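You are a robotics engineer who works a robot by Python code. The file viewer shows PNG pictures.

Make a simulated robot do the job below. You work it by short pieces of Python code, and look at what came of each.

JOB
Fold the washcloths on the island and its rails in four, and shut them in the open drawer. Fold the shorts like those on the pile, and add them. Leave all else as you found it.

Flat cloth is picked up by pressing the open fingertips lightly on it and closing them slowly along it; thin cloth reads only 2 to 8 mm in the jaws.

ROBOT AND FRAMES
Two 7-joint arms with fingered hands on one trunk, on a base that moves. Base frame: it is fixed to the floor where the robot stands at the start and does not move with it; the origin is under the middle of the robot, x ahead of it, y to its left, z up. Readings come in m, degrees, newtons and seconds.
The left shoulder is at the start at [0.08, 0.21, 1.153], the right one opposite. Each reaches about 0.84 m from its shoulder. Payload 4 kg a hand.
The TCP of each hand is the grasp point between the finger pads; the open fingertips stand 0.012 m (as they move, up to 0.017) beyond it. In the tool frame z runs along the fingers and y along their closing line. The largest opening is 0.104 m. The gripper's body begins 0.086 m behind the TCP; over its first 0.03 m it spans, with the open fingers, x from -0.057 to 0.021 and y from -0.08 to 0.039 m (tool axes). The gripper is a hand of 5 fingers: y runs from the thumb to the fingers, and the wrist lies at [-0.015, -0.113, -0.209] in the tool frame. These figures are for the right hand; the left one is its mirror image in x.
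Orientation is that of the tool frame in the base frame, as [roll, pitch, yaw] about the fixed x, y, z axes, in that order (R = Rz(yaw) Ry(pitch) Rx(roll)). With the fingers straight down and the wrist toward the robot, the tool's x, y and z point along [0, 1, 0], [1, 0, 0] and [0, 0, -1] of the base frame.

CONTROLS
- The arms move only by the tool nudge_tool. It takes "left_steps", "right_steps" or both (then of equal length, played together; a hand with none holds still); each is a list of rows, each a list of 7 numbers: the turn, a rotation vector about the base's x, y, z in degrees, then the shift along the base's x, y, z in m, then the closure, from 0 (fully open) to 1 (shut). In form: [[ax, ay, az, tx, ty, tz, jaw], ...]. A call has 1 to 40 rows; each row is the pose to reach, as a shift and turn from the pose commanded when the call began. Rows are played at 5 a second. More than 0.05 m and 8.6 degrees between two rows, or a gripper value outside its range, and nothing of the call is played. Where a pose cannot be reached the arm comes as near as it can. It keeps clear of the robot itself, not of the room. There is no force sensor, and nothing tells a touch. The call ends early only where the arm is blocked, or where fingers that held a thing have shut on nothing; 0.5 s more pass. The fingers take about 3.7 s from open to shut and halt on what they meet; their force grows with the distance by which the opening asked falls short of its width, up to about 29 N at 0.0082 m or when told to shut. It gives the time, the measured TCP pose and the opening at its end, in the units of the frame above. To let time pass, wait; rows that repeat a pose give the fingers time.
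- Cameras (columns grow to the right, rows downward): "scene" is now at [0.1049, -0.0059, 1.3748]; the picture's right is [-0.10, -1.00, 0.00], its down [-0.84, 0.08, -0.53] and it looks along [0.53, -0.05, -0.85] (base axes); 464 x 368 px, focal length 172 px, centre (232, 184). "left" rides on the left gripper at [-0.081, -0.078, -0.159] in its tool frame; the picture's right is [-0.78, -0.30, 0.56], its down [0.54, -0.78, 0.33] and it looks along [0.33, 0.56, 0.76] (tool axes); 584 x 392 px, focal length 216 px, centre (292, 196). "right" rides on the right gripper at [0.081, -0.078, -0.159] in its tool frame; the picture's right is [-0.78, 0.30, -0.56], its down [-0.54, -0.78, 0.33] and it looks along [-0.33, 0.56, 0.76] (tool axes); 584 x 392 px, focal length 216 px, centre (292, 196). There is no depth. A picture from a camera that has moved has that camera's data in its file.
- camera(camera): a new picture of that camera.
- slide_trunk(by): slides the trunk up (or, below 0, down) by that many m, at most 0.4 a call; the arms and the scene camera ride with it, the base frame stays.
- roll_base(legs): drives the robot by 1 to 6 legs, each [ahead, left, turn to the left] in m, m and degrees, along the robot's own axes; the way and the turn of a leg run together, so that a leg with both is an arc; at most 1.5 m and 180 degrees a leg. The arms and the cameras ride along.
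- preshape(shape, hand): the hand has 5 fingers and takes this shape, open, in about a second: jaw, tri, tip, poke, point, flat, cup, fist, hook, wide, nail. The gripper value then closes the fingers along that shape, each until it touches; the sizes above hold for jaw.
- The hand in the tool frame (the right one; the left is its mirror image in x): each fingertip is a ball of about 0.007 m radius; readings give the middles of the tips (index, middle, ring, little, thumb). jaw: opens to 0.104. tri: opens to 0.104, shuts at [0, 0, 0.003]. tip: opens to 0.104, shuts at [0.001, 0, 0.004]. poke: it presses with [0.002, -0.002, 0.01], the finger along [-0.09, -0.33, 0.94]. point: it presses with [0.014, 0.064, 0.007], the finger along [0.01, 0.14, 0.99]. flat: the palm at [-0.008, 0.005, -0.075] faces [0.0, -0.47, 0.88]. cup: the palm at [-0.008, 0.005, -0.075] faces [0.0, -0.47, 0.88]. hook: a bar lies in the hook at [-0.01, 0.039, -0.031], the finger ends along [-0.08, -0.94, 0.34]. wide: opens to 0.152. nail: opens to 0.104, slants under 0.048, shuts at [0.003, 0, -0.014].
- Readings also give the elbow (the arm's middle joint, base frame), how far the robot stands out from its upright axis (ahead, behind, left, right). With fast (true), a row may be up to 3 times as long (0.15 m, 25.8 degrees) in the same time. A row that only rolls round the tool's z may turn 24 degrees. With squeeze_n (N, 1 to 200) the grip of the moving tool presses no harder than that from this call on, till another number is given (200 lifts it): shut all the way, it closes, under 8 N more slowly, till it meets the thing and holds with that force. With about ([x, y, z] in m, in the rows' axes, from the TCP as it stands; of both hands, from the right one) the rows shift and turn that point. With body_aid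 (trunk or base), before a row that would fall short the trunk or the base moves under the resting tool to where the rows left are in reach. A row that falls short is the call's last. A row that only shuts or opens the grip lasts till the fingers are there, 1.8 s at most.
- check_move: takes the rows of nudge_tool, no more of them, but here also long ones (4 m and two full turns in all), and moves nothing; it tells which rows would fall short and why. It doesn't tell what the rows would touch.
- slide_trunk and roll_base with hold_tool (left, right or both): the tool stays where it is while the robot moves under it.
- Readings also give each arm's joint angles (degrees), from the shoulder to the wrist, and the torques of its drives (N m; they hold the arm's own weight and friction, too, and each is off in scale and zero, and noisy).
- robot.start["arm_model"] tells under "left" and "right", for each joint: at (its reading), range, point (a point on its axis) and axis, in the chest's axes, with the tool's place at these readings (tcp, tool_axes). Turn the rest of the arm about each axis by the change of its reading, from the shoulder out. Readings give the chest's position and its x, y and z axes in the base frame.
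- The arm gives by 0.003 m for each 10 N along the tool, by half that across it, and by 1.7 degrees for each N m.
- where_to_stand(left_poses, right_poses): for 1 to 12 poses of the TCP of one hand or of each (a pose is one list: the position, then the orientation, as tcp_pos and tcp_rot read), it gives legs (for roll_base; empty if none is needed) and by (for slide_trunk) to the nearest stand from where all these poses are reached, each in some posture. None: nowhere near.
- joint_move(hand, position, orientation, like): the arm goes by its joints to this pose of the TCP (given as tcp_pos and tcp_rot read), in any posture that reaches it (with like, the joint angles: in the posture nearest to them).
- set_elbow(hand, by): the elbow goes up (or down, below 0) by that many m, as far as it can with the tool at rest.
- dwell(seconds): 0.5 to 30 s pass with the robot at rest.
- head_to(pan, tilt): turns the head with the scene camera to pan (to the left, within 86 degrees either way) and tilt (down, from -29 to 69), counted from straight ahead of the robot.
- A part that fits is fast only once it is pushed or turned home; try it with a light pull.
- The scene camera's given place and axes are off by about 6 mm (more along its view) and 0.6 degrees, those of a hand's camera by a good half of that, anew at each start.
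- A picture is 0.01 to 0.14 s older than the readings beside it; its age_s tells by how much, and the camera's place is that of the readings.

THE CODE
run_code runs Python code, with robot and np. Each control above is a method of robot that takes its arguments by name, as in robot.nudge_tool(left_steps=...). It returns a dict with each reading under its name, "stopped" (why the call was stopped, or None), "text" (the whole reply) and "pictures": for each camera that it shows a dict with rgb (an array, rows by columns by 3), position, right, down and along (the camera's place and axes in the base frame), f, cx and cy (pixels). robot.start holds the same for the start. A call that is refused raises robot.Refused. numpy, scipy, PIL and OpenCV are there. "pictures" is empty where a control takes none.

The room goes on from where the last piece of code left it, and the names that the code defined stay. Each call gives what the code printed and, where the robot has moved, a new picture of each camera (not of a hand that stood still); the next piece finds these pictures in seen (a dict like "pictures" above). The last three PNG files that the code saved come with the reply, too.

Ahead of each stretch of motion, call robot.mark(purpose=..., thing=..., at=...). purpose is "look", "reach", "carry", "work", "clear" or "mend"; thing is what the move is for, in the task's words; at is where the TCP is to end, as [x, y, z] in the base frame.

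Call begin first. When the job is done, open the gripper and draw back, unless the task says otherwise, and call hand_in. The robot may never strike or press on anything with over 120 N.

Request:
begin()

```text
The code runs in /workdir/runs/start0.
time: 0.0
left_tcp_pos: [0.4536, 0.2039, 0.9535]
left_tcp_rot: [-179.9, 0.1, 90.0]
left_opening: 0.1037
left_shape: jaw
left_fingertips: [[-0.0063, 0.0578, 0.0034], [0.0112, 0.0591, 0.0037], [0.0279, 0.06, 0.0001], [0.0433, 0.0574, -0.0189], [-0.0006, -0.0587, 0.0015]]
left_joint angles: [55.8, 60.3, -68.0, 121.5, 42.9, -97.7, 44.0]
left_joint torques: [0.29, 7.91, 2.97, 1.14, -0.61, 0.51, -0.03]
left_elbow: [0.209, 0.433, 0.998]
right_tcp_pos: [0.442, -0.209, 0.9305]
right_tcp_rot: [180.0, 0.0, 90.0]
right_opening: 0.1037
right_shape: jaw
right_fingertips: [[0.0066, 0.058, 0.0032], [-0.0114, 0.0583, 0.0039], [-0.0272, 0.0592, 0.0001], [-0.0433, 0.0563, -0.0189], [-0.0004, -0.0587, 0.0019]]
right_joint angles: [-54.3, 56.2, 73.2, 123.9, -36.4, -97.6, -47.6]
right_joint torques: [0.13, 7.01, -5.06, 1.67, 0.35, 0.87, 0.08]
right_elbow: [0.208, 0.001, 0.981]
trunk travel left (down, up): [-0.528, 0.312]
robot x, y, heading: [0.0002, -0.0004, -0.1]
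stands out: [0.53, 0.27, 0.51, 0.3]
chest position: [0.0026, 0.0011, 1.1528]
chest axes: [[1.0, 0.0, -0.0022], [0.0, 1.0, -0.0009], [0.0022, 0.0009, 1.0]]
head pan, tilt: [-5.7, 57.8]
at 0 s; pictures: scene, right, left
```

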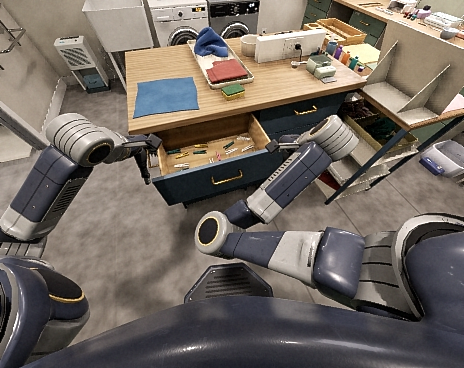

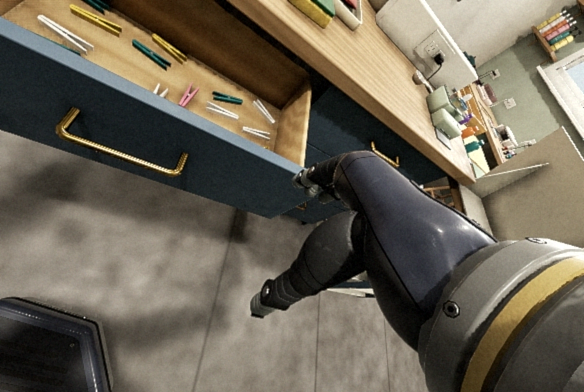

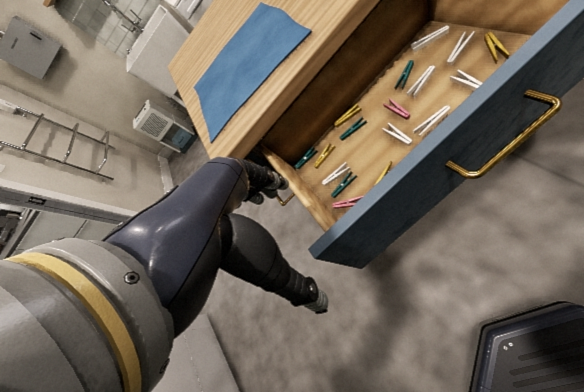

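```python
from PIL import Image
import json
print(robot.start.keys())
pics=robot.start['pictures']
for k,p in pics.items():
    print(k,{a:(b if a!='rgb' else b.shape) for a,b in p.items()})
def save(p,name,scale=3,crop=None):
    im=Image.fromarray(np.asarray(p['rgb']).astype('uint8'))
    if crop: im=im.crop(crop)
    im=im.resize((int(im.width*scale),int(im.height*scale)),Image.LANCZOS)
    im.save(name)
save(pics['scene'],'s0.png',4,(100,0,464,220))
print(robot.start['arm_model'])
print(robot.start['text'] if 'text' in robot.start else '')
```

```text
dict_keys(['stopped', 'text', 'time', 'left_tcp_pos', 'left_tcp_rot', 'left_opening', 'left_shape', 'left_fingertips', 'left_joint angles', 'left_joint torques', 'left_elbow', 'right_tcp_pos', 'right_tcp_rot', 'right_opening', 'right_shape', 'right_fingertips', 'right_joint angles', 'right_joint torques', 'right_elbow', 'trunk travel left (down, up)', 'robot x, y, heading', 'stands out', 'chest position', 'chest axes', 'head pan, tilt', 'pictures', 'arm_model'])
scene {'position': array([ 0.1049, -0.0059,  1.3748]), 'right': array([-0.0991, -0.9951,  0.0011]), 'down': array([-0.8434,  0.0834, -0.5308]), 'along': array([ 0.5281, -0.0536, -0.8475]), 'f': 172.3, 'cx': 232.0, 'cy': 184.0, 'age_s': 0.139, 'rgb': (368, 464, 3)}
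right {'position': array([ 0.3635, -0.1269,  1.0884]), 'right': array([ 0.2964, -0.7755,  0.5575]), 'down': array([-0.7772, -0.5351, -0.3311]), 'along': array([ 0.555 , -0.3351, -0.7613]), 'f': 216.1, 'cx': 292.0, 'cy': 196.0, 'age_s': 0.114, 'rgb': (392, 584, 3)}
left {'position': array([0.3755, 0.1224, 1.1115]), 'right': array([-0.2973, -0.7768, -0.5551]), 'down': array([-0.7772,  0.5346, -0.3318]), 'along': array([ 0.5545,  0.3328, -0.7627]), 'f': 216.1, 'cx': 292.0, 'cy': 196.0, 'age_s': 0.116, 'rgb': (392, 584, 3)}
{'left': {'at': [55.84, 60.34, -67.96, 121.51, 42.93, -97.72, 44.0], 'range': [[-107.0, 107.0], [-66.0, 124.0], [-147.0, 147.0], [2.0, 147.0], [-164.0, 164.0], [-115.0, 115.0], [-172.0, 172.0]], 'point': [[0.0772, 0.2089, 0.0705], [0.0774, 0.2089, 0.0005], [0.1214, 0.2737, -0.0439], [0.2067, 0.4321, -0.154], [0.236, 0.3575, -0.0975], [0.3353, 0.217, 0.0121], [0.3775, 0.217, -0.0437]], 'axis': [[-0.0022, -0.0009, 1.0], [0.8275, -0.5615, 0.0013], [-0.4891, -0.7195, 0.4931], [0.0547, -0.5895, -0.8059], [-0.4866, 0.6891, -0.537], [-0.5538, -0.7187, -0.4204], [-0.6042, -0.0005, 0.7968]], 'slides': [False, False, False, False, False, False, False], 'tcp': [0.4493, 0.2021, -0.1968], 'tool_axes': [[0.0004, 1.0, 0.0009], [1.0, -0.0004, 0.003], [0.003, 0.0009, -1.0]]}, 'right': {'at': [-54.34, 56.15, 73.25, 123.91, -36.38, -97.65, -47.57], 'range': [[-107.0, 107.0], [-66.0, 124.0], [-147.0, 147.0], [2.0, 147.0], [-164.0, 164.0], [-115.0, 115.0], [-172.0, 172.0]], 'point': [[0.0773, -0.2111, 0.0701], [0.0774, -0.2111, 0.0001], [0.1211, -0.1503, -0.0499], [0.2056, 0.0001, -0.1713], [0.2312, -0.0766, -0.1159], [0.3235, -0.226, -0.0119], [0.3658, -0.2259, -0.0676]], 'axis': [[0.0022, 0.0009, -1.0], [0.8124, -0.583, 0.0013], [0.4855, 0.6753, -0.5553], [-0.075, -0.6006,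 -0.796], [0.4521, -0.732, 0.5098], [-0.5876, -0.6743, -0.4472], [0.605, 0.0009, -0.7962]], 'slides': [False, False, False, False, False, False, False], 'tcp': [0.4378, -0.2107, -0.2206], 'tool_axes': [[-0.0001, 1.0, 0.001], [1.0, 0.0001, 0.004], [0.004, 0.001, -1.0]]}}
time: 0.0
left_tcp_pos: [0.4536, 0.2039, 0.9535]
left_tcp_rot: [-179.9, 0.1, 90.0]
left_opening: 0.1037
left_shape: jaw
left_fingertips: [[-0.0063, 0.0578, 0.0034], [0.0112, 0.0591, 0.0037], [0.0279, 0.06, 0.0001], [0.0433, 0.0574, -0.0189], [-0.0006, -0.0587, 0.0015]]
left_joint angles: [55.8, 60.3, -68.0, 121.5, 42.9, -97.7, 44.0]
left_joint torques: [0.29, 7.91, 2.97, 1.14, -0.61, 0.51, -0.03]
left_elbow: [0.209, 0.433, 0.998]
right_tcp_pos: [0.442, -0.209, 0.9305]
right_tcp_rot: [180.0, 0.0, 90.0]
right_opening: 0.1037
right_shape: jaw
right_fingertips: [[0.0066, 0.058, 0.0032], [-0.0114, 0.0583, 0.0039], [-0.0272, 0.0592, 0.0001], [-0.0433, 0.0563, -0.0189], [-0.0004, -0.0587, 0.0019]]
right_joint angles: [-54.3, 56.2, 73.2, 123.9, -36.4, -97.6, -47.6]
right_joint torques: [0.13, 7.01, -5.06, 1.67, 0.35, 0.87, 0.08]
right_elbow: [0.208, 0.001, 0.981]
trunk travel left (down, up): [-0.528, 0.312]
robot x, y, heading: [0.0002, -0.0004, -0.1]
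stands out: [0.53, 0.27, 0.51, 0.3]
chest position: [0.0026, 0.0011, 1.1528]
chest axes: [[1.0, 0.0, -0.0022], [0.0, 1.0, -0.0009], [0.0022, 0.0009, 1.0]]
head pan, tilt: [-5.7, 57.8]
at 0 s; pictures: s0.png
```

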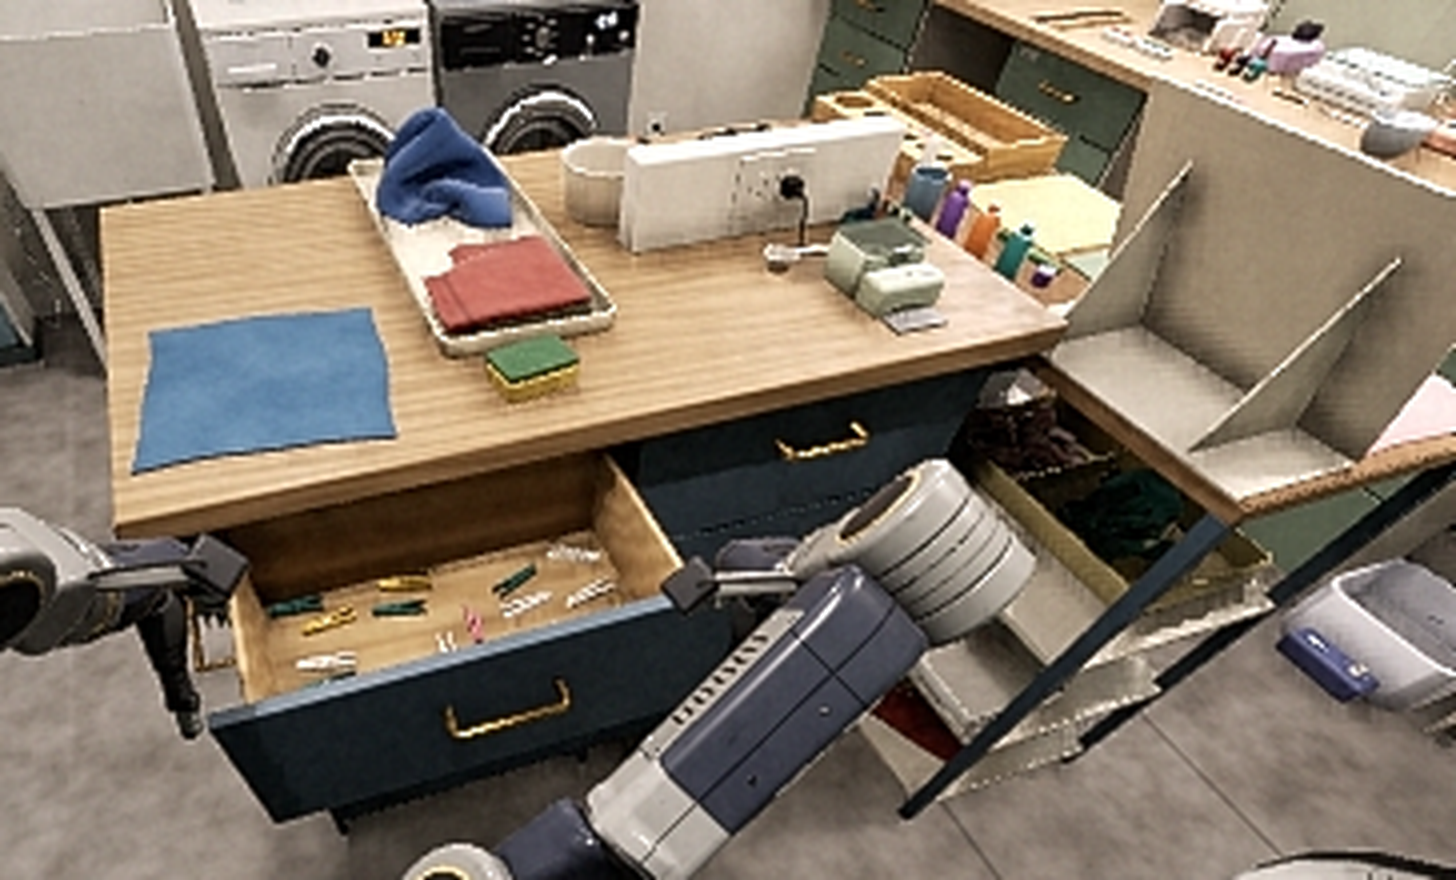

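```python
save(pics['left'],'l0.png',2.5)
save(pics['right'],'r0.png',2.5)
save(pics['scene'],'s0.png',3)
```

```text
at 0 s; pictures: l0.png, r0.png, s0.png
```

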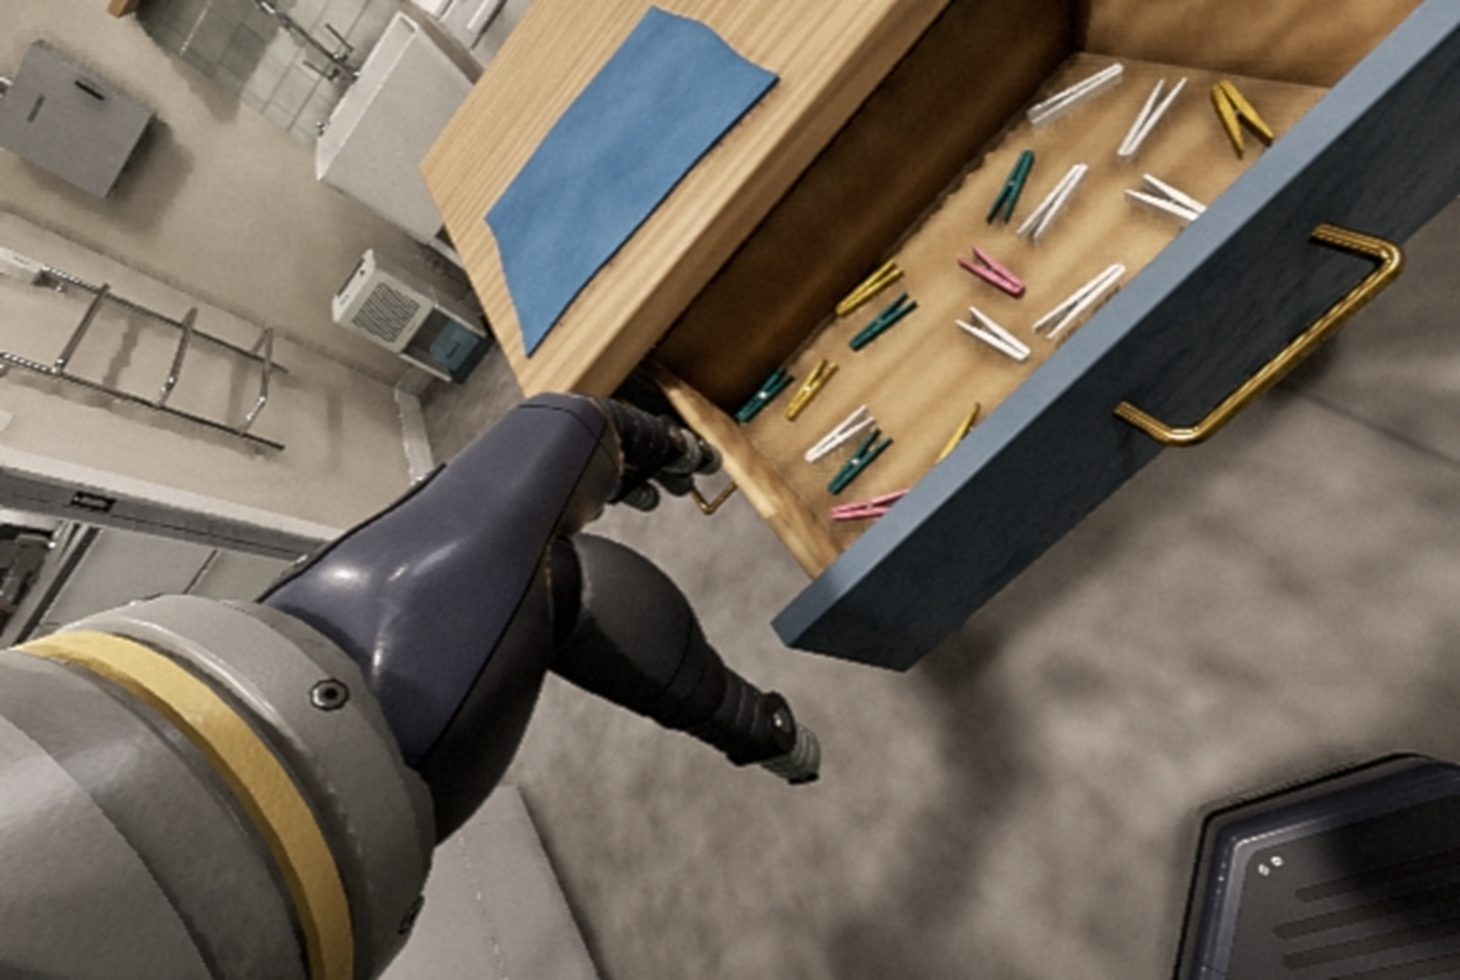

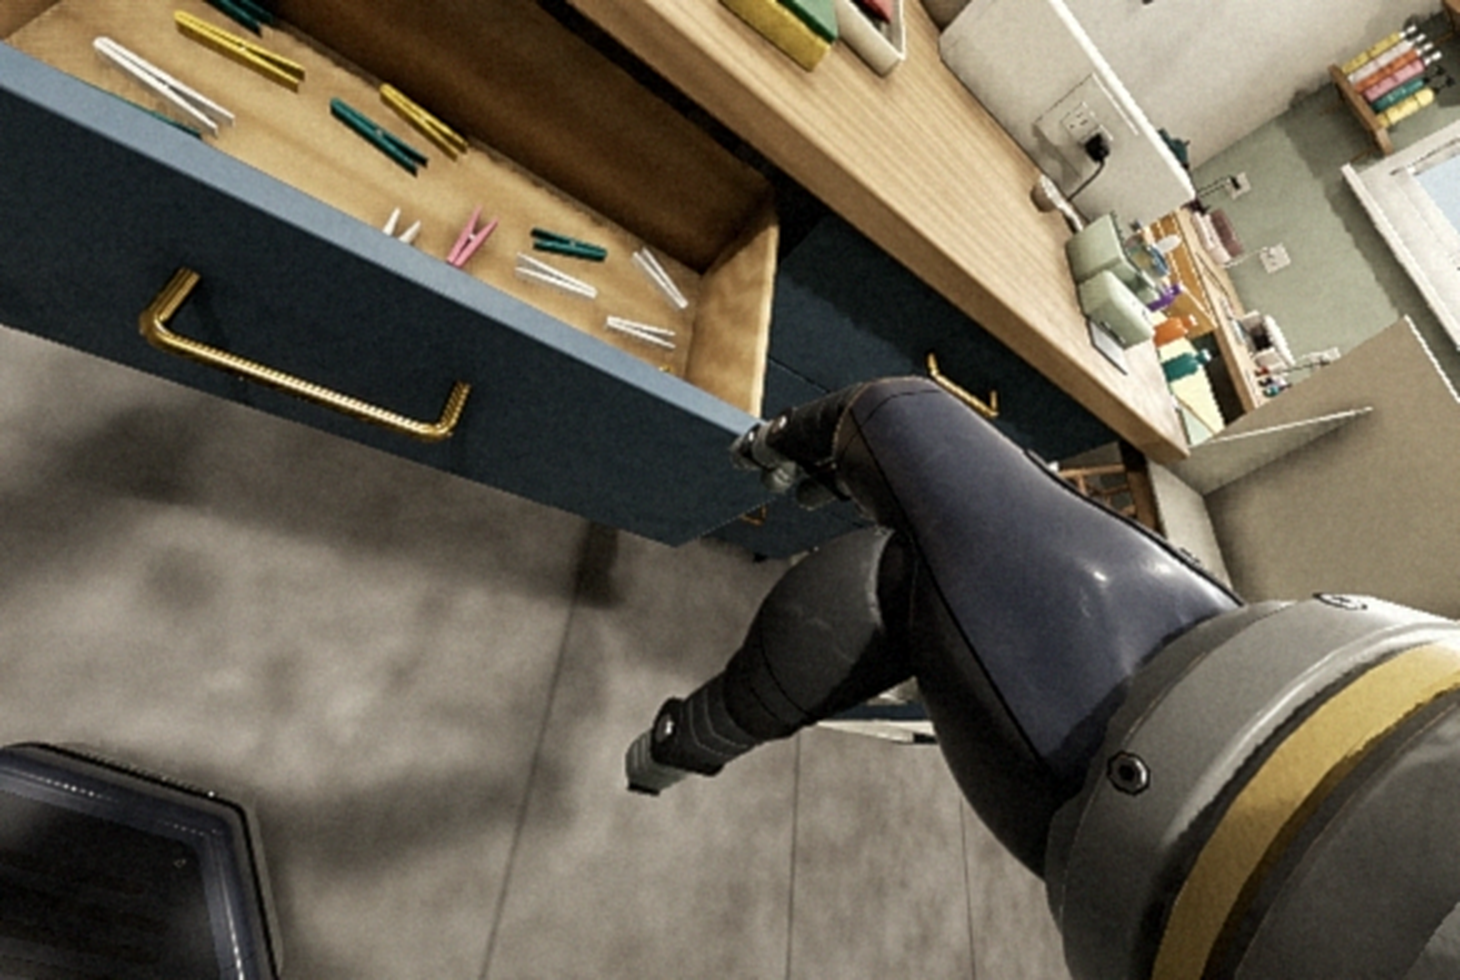

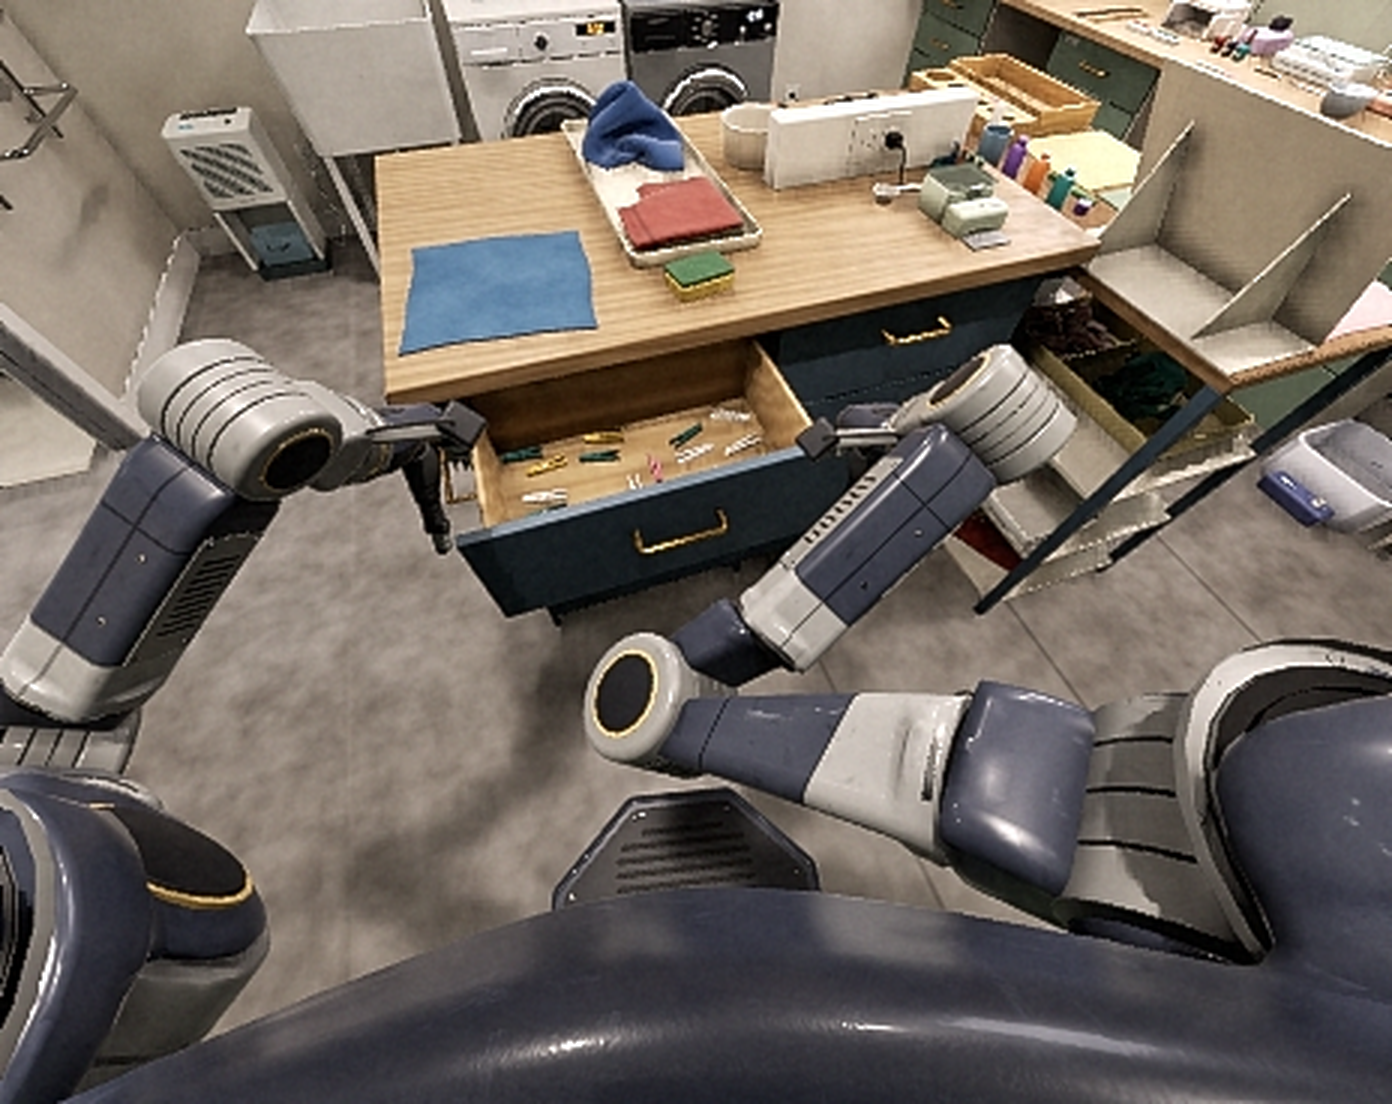

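```python
from scipy.spatial.transform import Rotation as Rot
def ray(p,u,v):
    d=np.array(p['along'])+np.array(p['right'])*(u-p['cx'])/p['f']+np.array(p['down'])*(v-p['cy'])/p['f']
    return np.array(p['position']),d/np.linalg.norm(d)
def onz(p,u,v,z):
    o,d=ray(p,u,v); return o+d*(z-o[2])/d[2]
def tri(*obs):
    A=np.zeros((3,3));b=np.zeros(3);R=[]
    for p,u,v in obs:
        o,d=ray(p,u,v);M=np.eye(3)-np.outer(d,d);A+=M;b+=M@o;R.append((o,M))
    x=np.linalg.solve(A,b)
    return x.round(4),[round(float(np.linalg.norm(M@(x-o))),4) for o,M in R]
def proj(p,X):
    d=np.array(X)-np.array(p['position']);z=d@np.array(p['along'])
    return np.array([p['cx']+p['f']*(d@np.array(p['right']))/z,p['cy']+p['f']*(d@np.array(p['down']))/z])
S,L,Rr=pics['scene'],pics['left'],pics['right']
np.set_printoptions(suppress=True,precision=4,linewidth=160)
sc=lambda x,y:(S,100+x/4,y/4)
lc=lambda x,y:(L,x/2.5,y/2.5)
rc=lambda x,y:(Rr,x/2.5,y/2.5)
print('cloth NL',tri(sc(133,472),lc(529,356)))
print('cloth FL',tri(sc(151,333),lc(486,217)))
print('cloth FR',tri(sc(371,308),lc(652,7)))
print('cloth NR',tri(sc(397,437),lc(779,77)))
print('isl NL',tri(sc(113,527),lc(527,398)))
print('isl FL',tri(sc(100,209),lc(420,165)))
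print('isl NR',tri(sc(1066,323),rc(1189,448)))
print('drawer front TL',tri(sc(210,715),lc(774,625)))
print('drawer front BL',tri(sc(275,823),lc(906,671)))
print('handle L',tri(sc(453,735),lc(1180,437),rc(150,330)))
print('handle R',tri(sc(566,706),lc(1395,255),rc(440,433)))
print('drawer back right floor',tri(sc(594,527),lc(1080,52),rc(702,274)))
print('drawer back right top',tri(sc(607,455),rc(775,195)))
print('pink',tri(sc(472,625),lc(993,272),rc(470,240)))
print('brass',tri(sc(202,665),lc(708,511)))
print('sponge',tri(sc(510,381),rc(835,38)),tri(sc(578,355),rc(835,38)))
```

```text
cloth NL (array([0.8257, 0.379 , 0.8628]), [0.0001, 0.0001])
cloth FL (array([1.08  , 0.3933, 0.8873]), [0.0014, 0.0014])
cloth FR (array([1.0921, 0.1048, 0.8981]), [0.0009, 0.0009])
cloth NR (array([0.7998, 0.0685, 0.9022]), [0.0025, 0.0025])
isl NL (array([0.6687, 0.3303, 0.9227]), [0.0102, 0.0102])
isl FL (array([1.4598, 0.5407, 0.8893]), [0.0027, 0.0027])
isl NR (array([ 0.96  , -0.7878,  0.9056]), [0.0044, 0.0044])
drawer front TL (array([0.4653, 0.2333, 0.8739]), [0.0031, 0.0031])
drawer front BL (array([0.455 , 0.2341, 0.6779]), [0.0055, 0.0055])
handle L (array([0.4745, 0.0278, 0.7953]), [0.0037, 0.0033, 0.0029])
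handle R (array([ 0.5028, -0.0866,  0.791 ]), [0.0019, 0.0024, 0.0008])
drawer back right floor (array([ 0.8681, -0.1762,  0.6947]), [0.0032, 0.0053, 0.0028])
drawer back right top (array([ 0.8424, -0.1784,  0.8339]), [0.0003, 0.0003])
pink (array([0.7097, 0.0032, 0.6935]), [0.0045, 0.0025, 0.002])
brass (array([0.6886, 0.3508, 0.6735]), [0.0039, 0.0039])
sponge (array([ 0.8506, -0.101 ,  0.9374]), [0.041, 0.041]) (array([ 0.8975, -0.1435,  0.9297]), [0.0005, 0.0005])
at 0 s; pictures: none, as the robot has not moved
```

```python
robot.mark(purpose="look",thing="island and its rails",at=[0.4536,0.2039,0.9535])
r=robot.head_to(pan=40,tilt=35)
print(r['text'])
print(r['pictures'].keys())
p=robot.camera(camera='scene')['pictures']['scene']
P1=p
save(p,'a.png',3)
```

```text
time: 1.5
left_tcp_pos: [0.4536, 0.2039, 0.9538]
left_tcp_rot: [-179.9, 0.1, 90.0]
left_opening: 0.1037
left_shape: jaw
left_fingertips: [[-0.0063, 0.0578, 0.0034], [0.0112, 0.0591, 0.0037], [0.0279, 0.06, 0.0001], [0.0433, 0.0574, -0.0189], [-0.0006, -0.0587, 0.0015]]
left_joint angles: [55.8, 60.4, -67.9, 121.5, 43.1, -97.8, 44.0]
left_joint torques: [0.22, 7.77, 2.74, 1.47, -0.61, 0.52, -0.04]
left_elbow: [0.209, 0.433, 0.998]
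right_tcp_pos: [0.4418, -0.209, 0.9302]
right_tcp_rot: [-179.9, 0.1, 90.0]
right_opening: 0.1037
right_shape: jaw
right_fingertips: [[0.0066, 0.058, 0.0032], [-0.0114, 0.0583, 0.0039], [-0.0272, 0.0592, 0.0001], [-0.0433, 0.0563, -0.0189], [-0.0004, -0.0587, 0.0019]]
right_joint angles: [-54.4, 56.1, 73.3, 123.9, -36.4, -97.6, -47.5]
right_joint torques: [0.28, 7.03, -4.66, 1.64, 0.37, 0.84, 0.12]
right_elbow: [0.208, 0.001, 0.981]
trunk travel left (down, up): [-0.528, 0.312]
robot x, y, heading: [0.0002, -0.0004, -0.1]
stands out: [0.53, 0.27, 0.51, 0.3]
chest position: [0.0026, 0.0011, 1.1528]
chest axes: [[1.0, 0.0, -0.0022], [0.0, 1.0, -0.001], [0.0022, 0.001, 1.0]]
head pan, tilt: [39.9, 35.0]
dict_keys([])
at 2 s; pictures: scene, a.png
```

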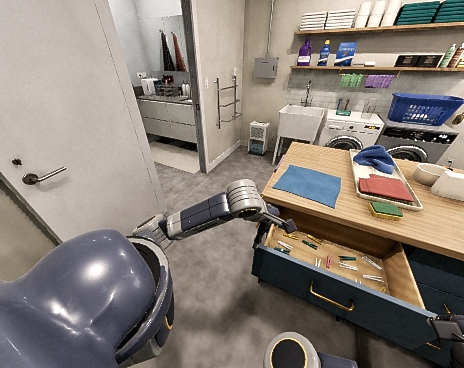

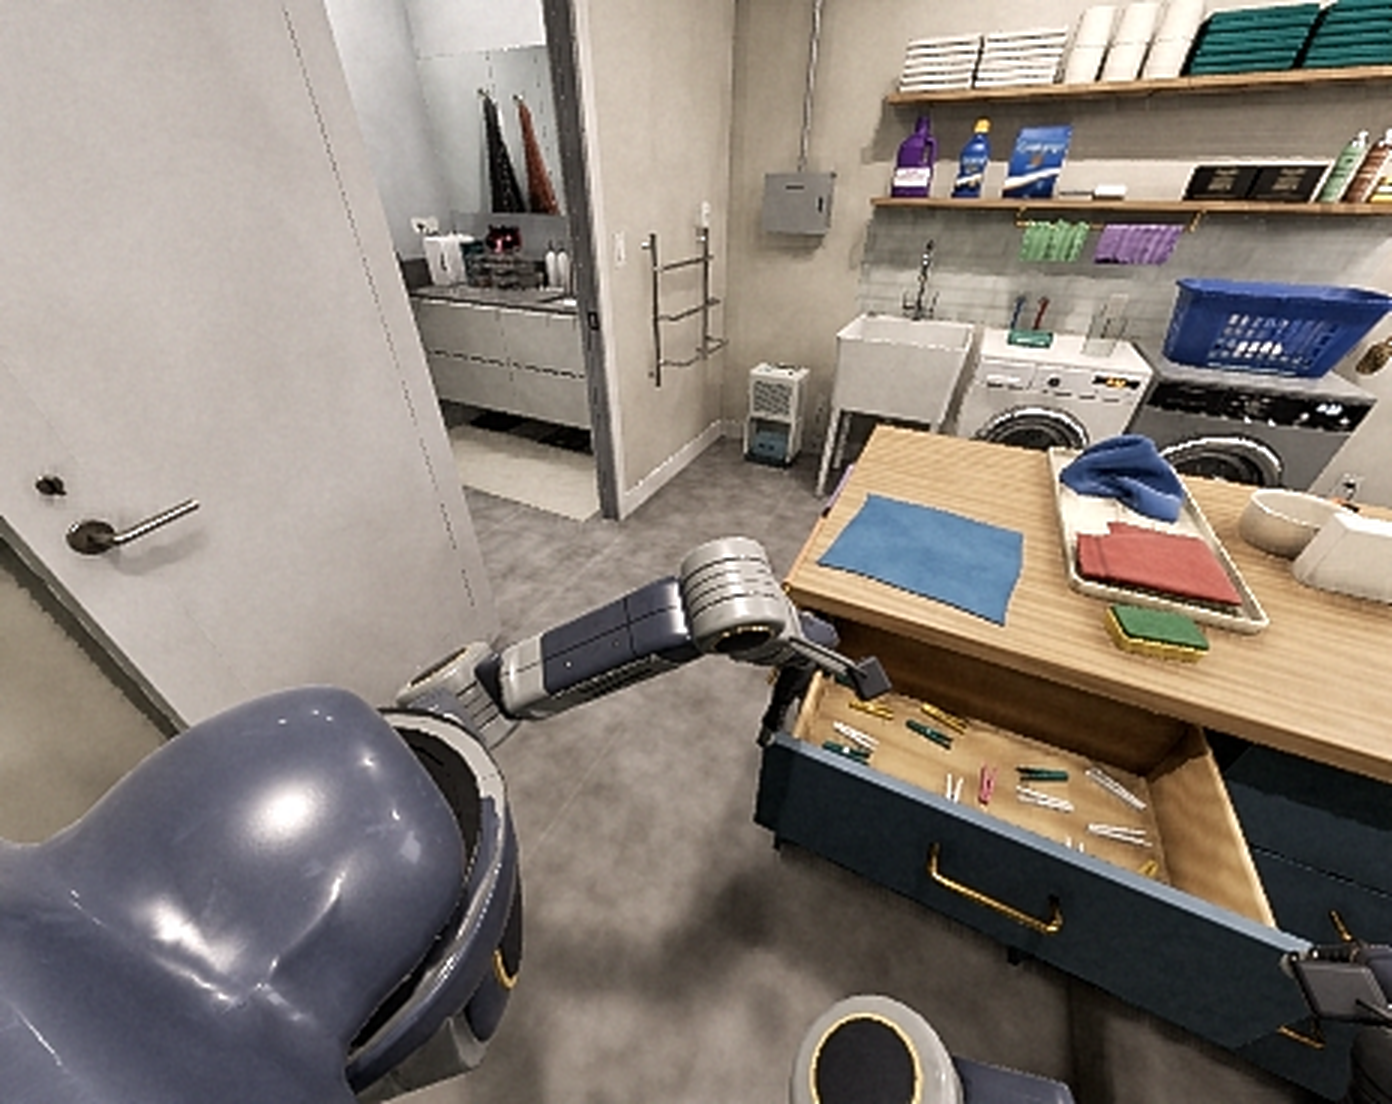

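```python
save(P1,'b.png',8,(230,130,360,260))
r=robot.head_to(pan=-35,tilt=35)
p=robot.camera(camera='scene')['pictures']['scene']
P2=p
save(p,'a.png',3)
```

```text
at 3 s; pictures: scene, b.png, a.png
```

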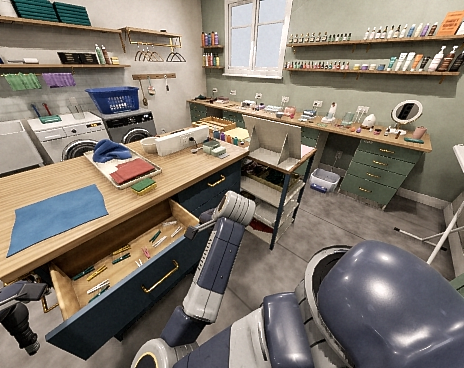

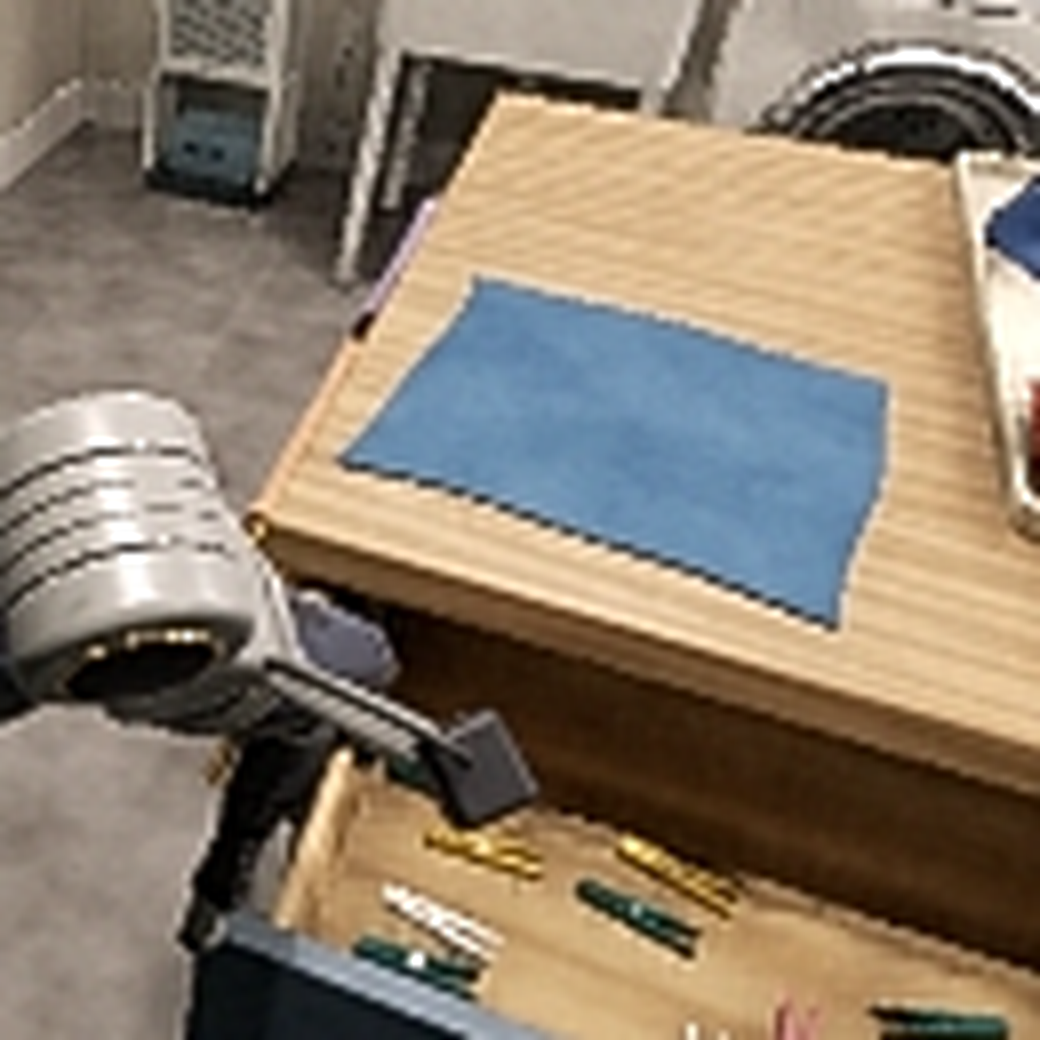

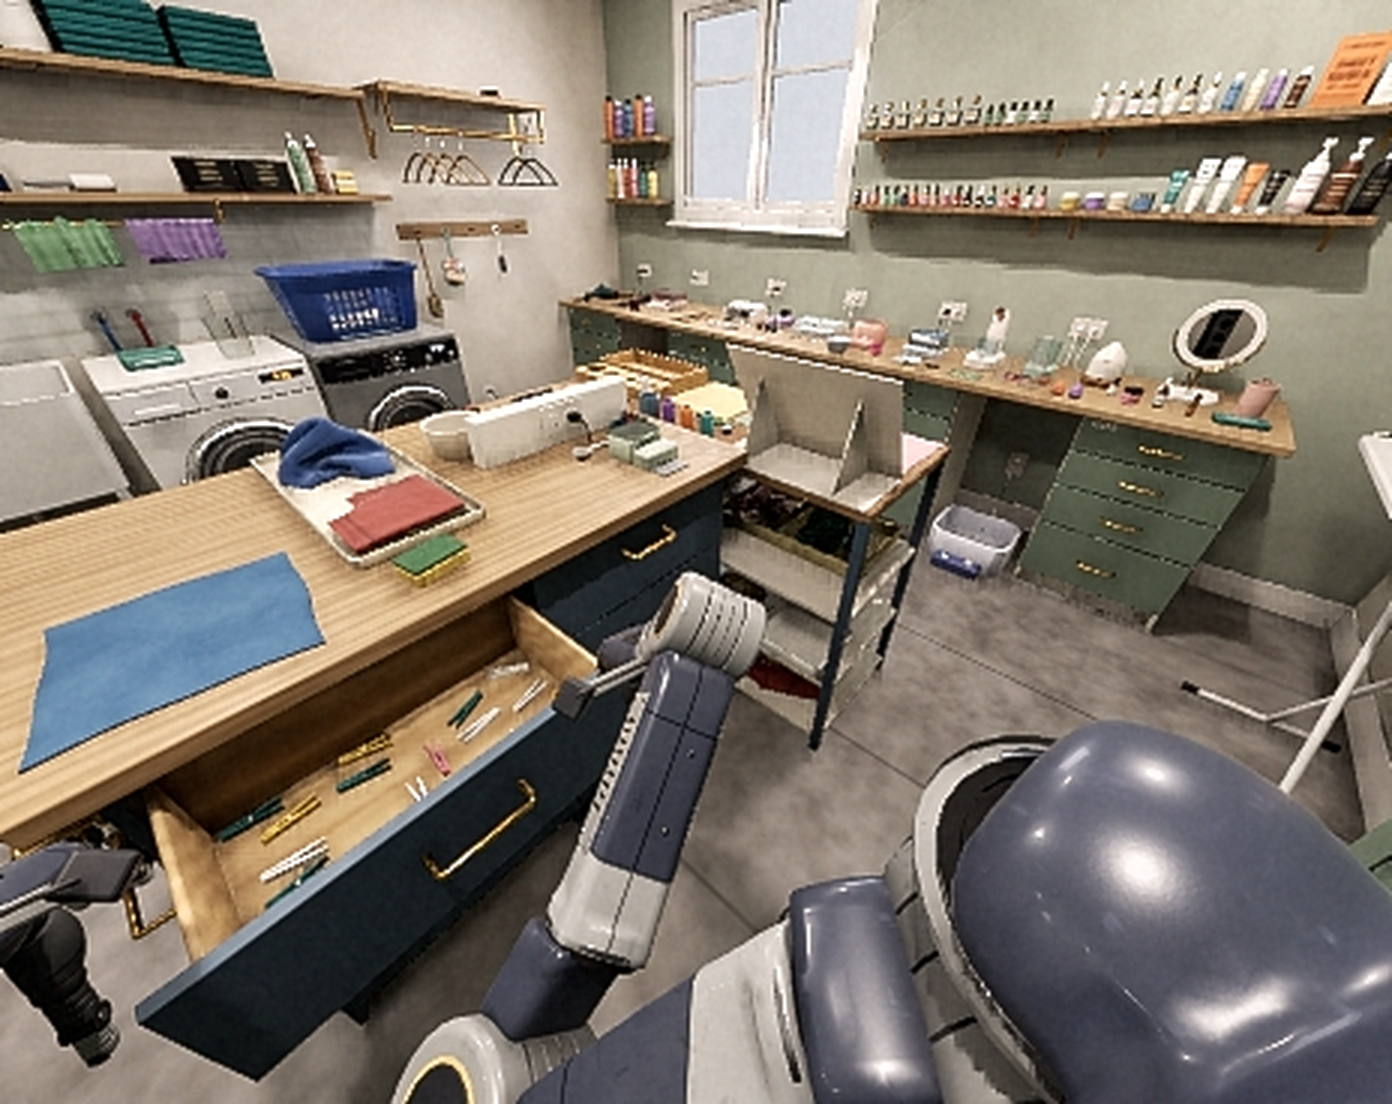

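```python
for n,(u,v) in dict(door_hinge=(497,637),door_b2=(400,690),jamb=(615,518),corner=(722,440),dehum=(790,468),sinkleg=(820,497),islfoot=(778,848)).items():
    print(n,onz(P1,u/3,v/3,0))
print('handle',onz(P1,92/3,537/3,1.0),onz(P1,92/3,537/3,0.95))
print('door edge low',ray(P1,180/3,725/3),ray(P1,0,520/3))
for n,(u,v) in dict(FL=(877,427),NL=(786,587),clNL=(817,563),clFL=(868,494),clFR=(1023,533),clNR=(1005,623),trayFL=(1048,448),trayNL=(1068,588),trayNR=(1268,628)).items():
    print(n,onz(P1,u/3,v/3,0.9))
for n,(x,y) in dict(NL=(113,527),FL=(100,209),NR=(1066,323),clNL=(133,472),clFL=(151,333),clFR=(371,308),clNR=(397,437)).items():
    print(n,onz(S,100+x/4,y/4,0.9))
print('cart leg',onz(P2,815/3,748/3,0), onz(P2,1185/3,688/3,0))
```

```text
door_hinge [0.714  1.5675 0.    ]
door_b2 [0.3557 1.5969 0.    ]
jamb [1.6035 1.8669 0.    ]
corner [2.7717 2.0609 0.    ]
dehum [2.6966 1.4762 0.    ]
sinkleg [2.4889 1.1554 0.    ]
islfoot [ 0.7457  0.3197 -0.    ]
handle [0.0231 1.1212 1.    ] [0.0132 1.2511 0.95  ]
door edge low (array([0.1043, 0.0609, 1.4081]), array([-0.111 ,  0.8038, -0.5844])) (array([0.1043, 0.0609, 1.4081]), array([-0.1247,  0.9418, -0.3123]))
FL [1.3919 0.5248 0.9   ]
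NL [0.6748 0.3557 0.9   ]
clNL [0.7618 0.3498 0.9   ]
clFL [1.0383 0.3871 0.9   ]
clFR [1.0803 0.1102 0.9   ]
clNR [0.8052 0.0724 0.9   ]
trayFL [1.527  0.1554 0.9   ]
trayNL [0.9532 0.0184 0.9   ]
trayNR [ 1.0318 -0.2151  0.9   ]
NL [0.6877 0.3536 0.9   ]
FL [1.4302 0.5315 0.9   ]
NR [ 0.9638 -0.7967  0.9   ]
clNL [0.7735 0.3511 0.9   ]
clFL [1.0545 0.3843 0.9   ]
clFR [1.0895 0.1053 0.9   ]
clNR [0.8069 0.0705 0.9   ]
cart leg [ 0.6818 -0.9014  0.    ] [ 0.1182 -2.1222  0.    ]
at 3 s; pictures: none, as the robot has not moved
```

```python
TH=np.radians(13.5)
O=np.array([0.685,0.354,0.0]); EA=np.array([np.cos(TH),np.sin(TH),0]); EB=np.array([-np.sin(TH),np.cos(TH),0]); EZ=np.array([0,0,1.])
def W(a,b,z): return O+a*EA+b*EB+z*EZ
def I(X):
    X=np.array(X,float)-O; return np.array([X@EA,X@EB,X[2]])
def leg_to(cur,tgt):
    # cur,tgt: x,y,heading; an arc leg that ends at tgt
    h=np.radians(cur[2]); d=np.array(tgt[:2])-np.array(cur[:2]); dh=(tgt[2]-cur[2]+180)%360-180
    loc=np.array([np.cos(h)*d[0]+np.sin(h)*d[1],-np.sin(h)*d[0]+np.cos(h)*d[1]])
    return loc,dh
robot.mark(purpose="look",thing="rails of the island",at=[0.62,0.6,1.1])
r=robot.slide_trunk(by=0.17)
r=robot.roll_base(legs=[[0.12,0.58,0]])
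r=robot.head_to(pan=-10,tilt=42)
print(r['text'])
P3=robot.camera(camera='scene')['pictures']['scene']
save(P3,'a.png',3)
```

```text
time: 11.4
left_tcp_pos: [0.5718, 0.7866, 1.1234]
left_tcp_rot: [-179.9, 0.1, 90.0]
left_opening: 0.1037
left_shape: jaw
left_fingertips: [[-0.0063, 0.0578, 0.0034], [0.0112, 0.0591, 0.0037], [0.0279, 0.06, 0.0001], [0.0433, 0.0574, -0.0189], [-0.0006, -0.0587, 0.0015]]
left_joint angles: [55.8, 60.2, -67.9, 121.5, 42.9, -97.8, 43.9]
left_joint torques: [-0.04, 8.04, 2.8, 1.14, -0.6, 0.49, -0.04]
left_elbow: [0.327, 1.015, 1.167]
right_tcp_pos: [0.5599, 0.3736, 1.1006]
right_tcp_rot: [-179.9, 0.1, 90.0]
right_opening: 0.1037
right_shape: jaw
right_fingertips: [[0.0066, 0.058, 0.0032], [-0.0114, 0.0583, 0.0039], [-0.0272, 0.0592, 0.0001], [-0.0433, 0.0563, -0.0189], [-0.0004, -0.0587, 0.0019]]
right_joint angles: [-54.3, 56.1, 73.1, 123.9, -36.5, -97.7, -47.5]
right_joint torques: [0.49, 7.19, -4.77, 1.63, 0.39, 0.85, 0.06]
right_elbow: [0.326, 0.583, 1.151]
trunk travel left (down, up): [-0.698, 0.142]
robot x, y, heading: [0.1184, 0.5856, 0.0]
stands out: [0.53, 0.27, 0.51, 0.3]
chest position: [0.1208, 0.5839, 1.3228]
chest axes: [[1.0, -0.0003, -0.0022], [0.0003, 1.0, -0.0009], [0.0022, 0.0009, 1.0]]
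head pan, tilt: [-10.0, 42.1]
at 11 s; pictures: scene, right, left, a.png
```

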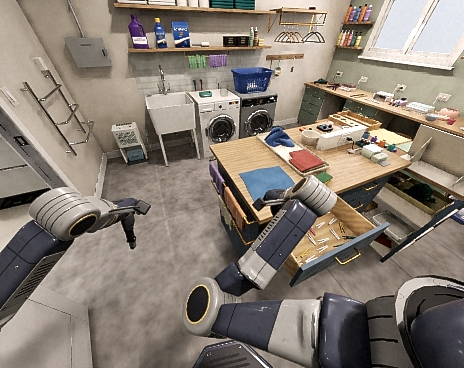

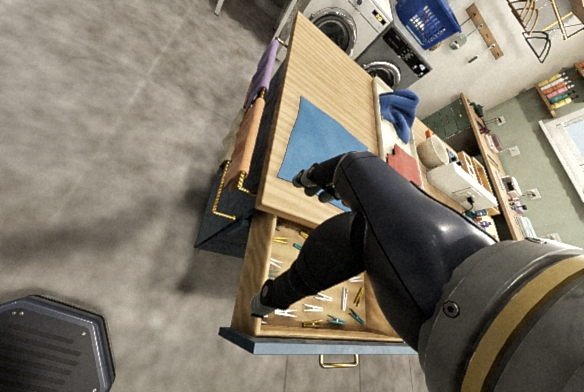

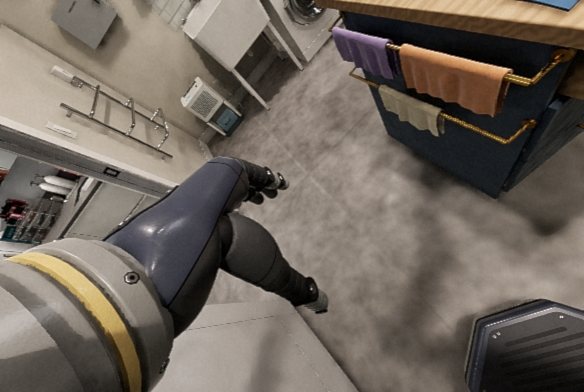

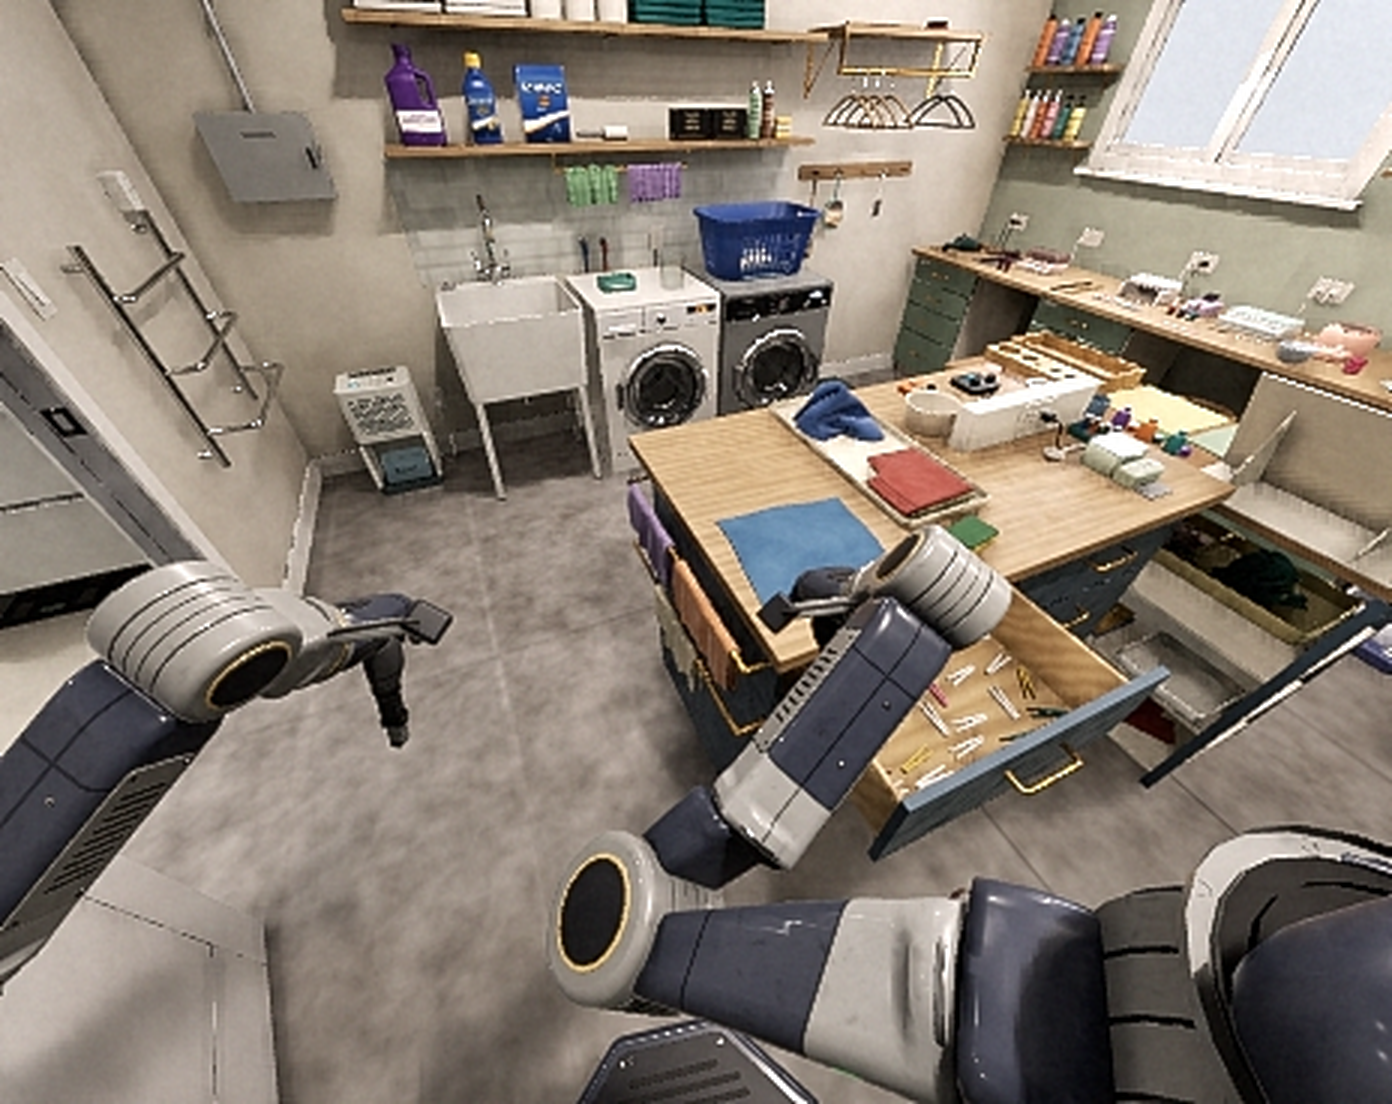

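```python
L3=seen['left'];R3=seen['right']
save(L3,'a.png',5,(310,0,584,200))
save(R3,'b.png',5,(180,0,460,260))
```

```text
at 11 s; pictures: a.png, b.png
```

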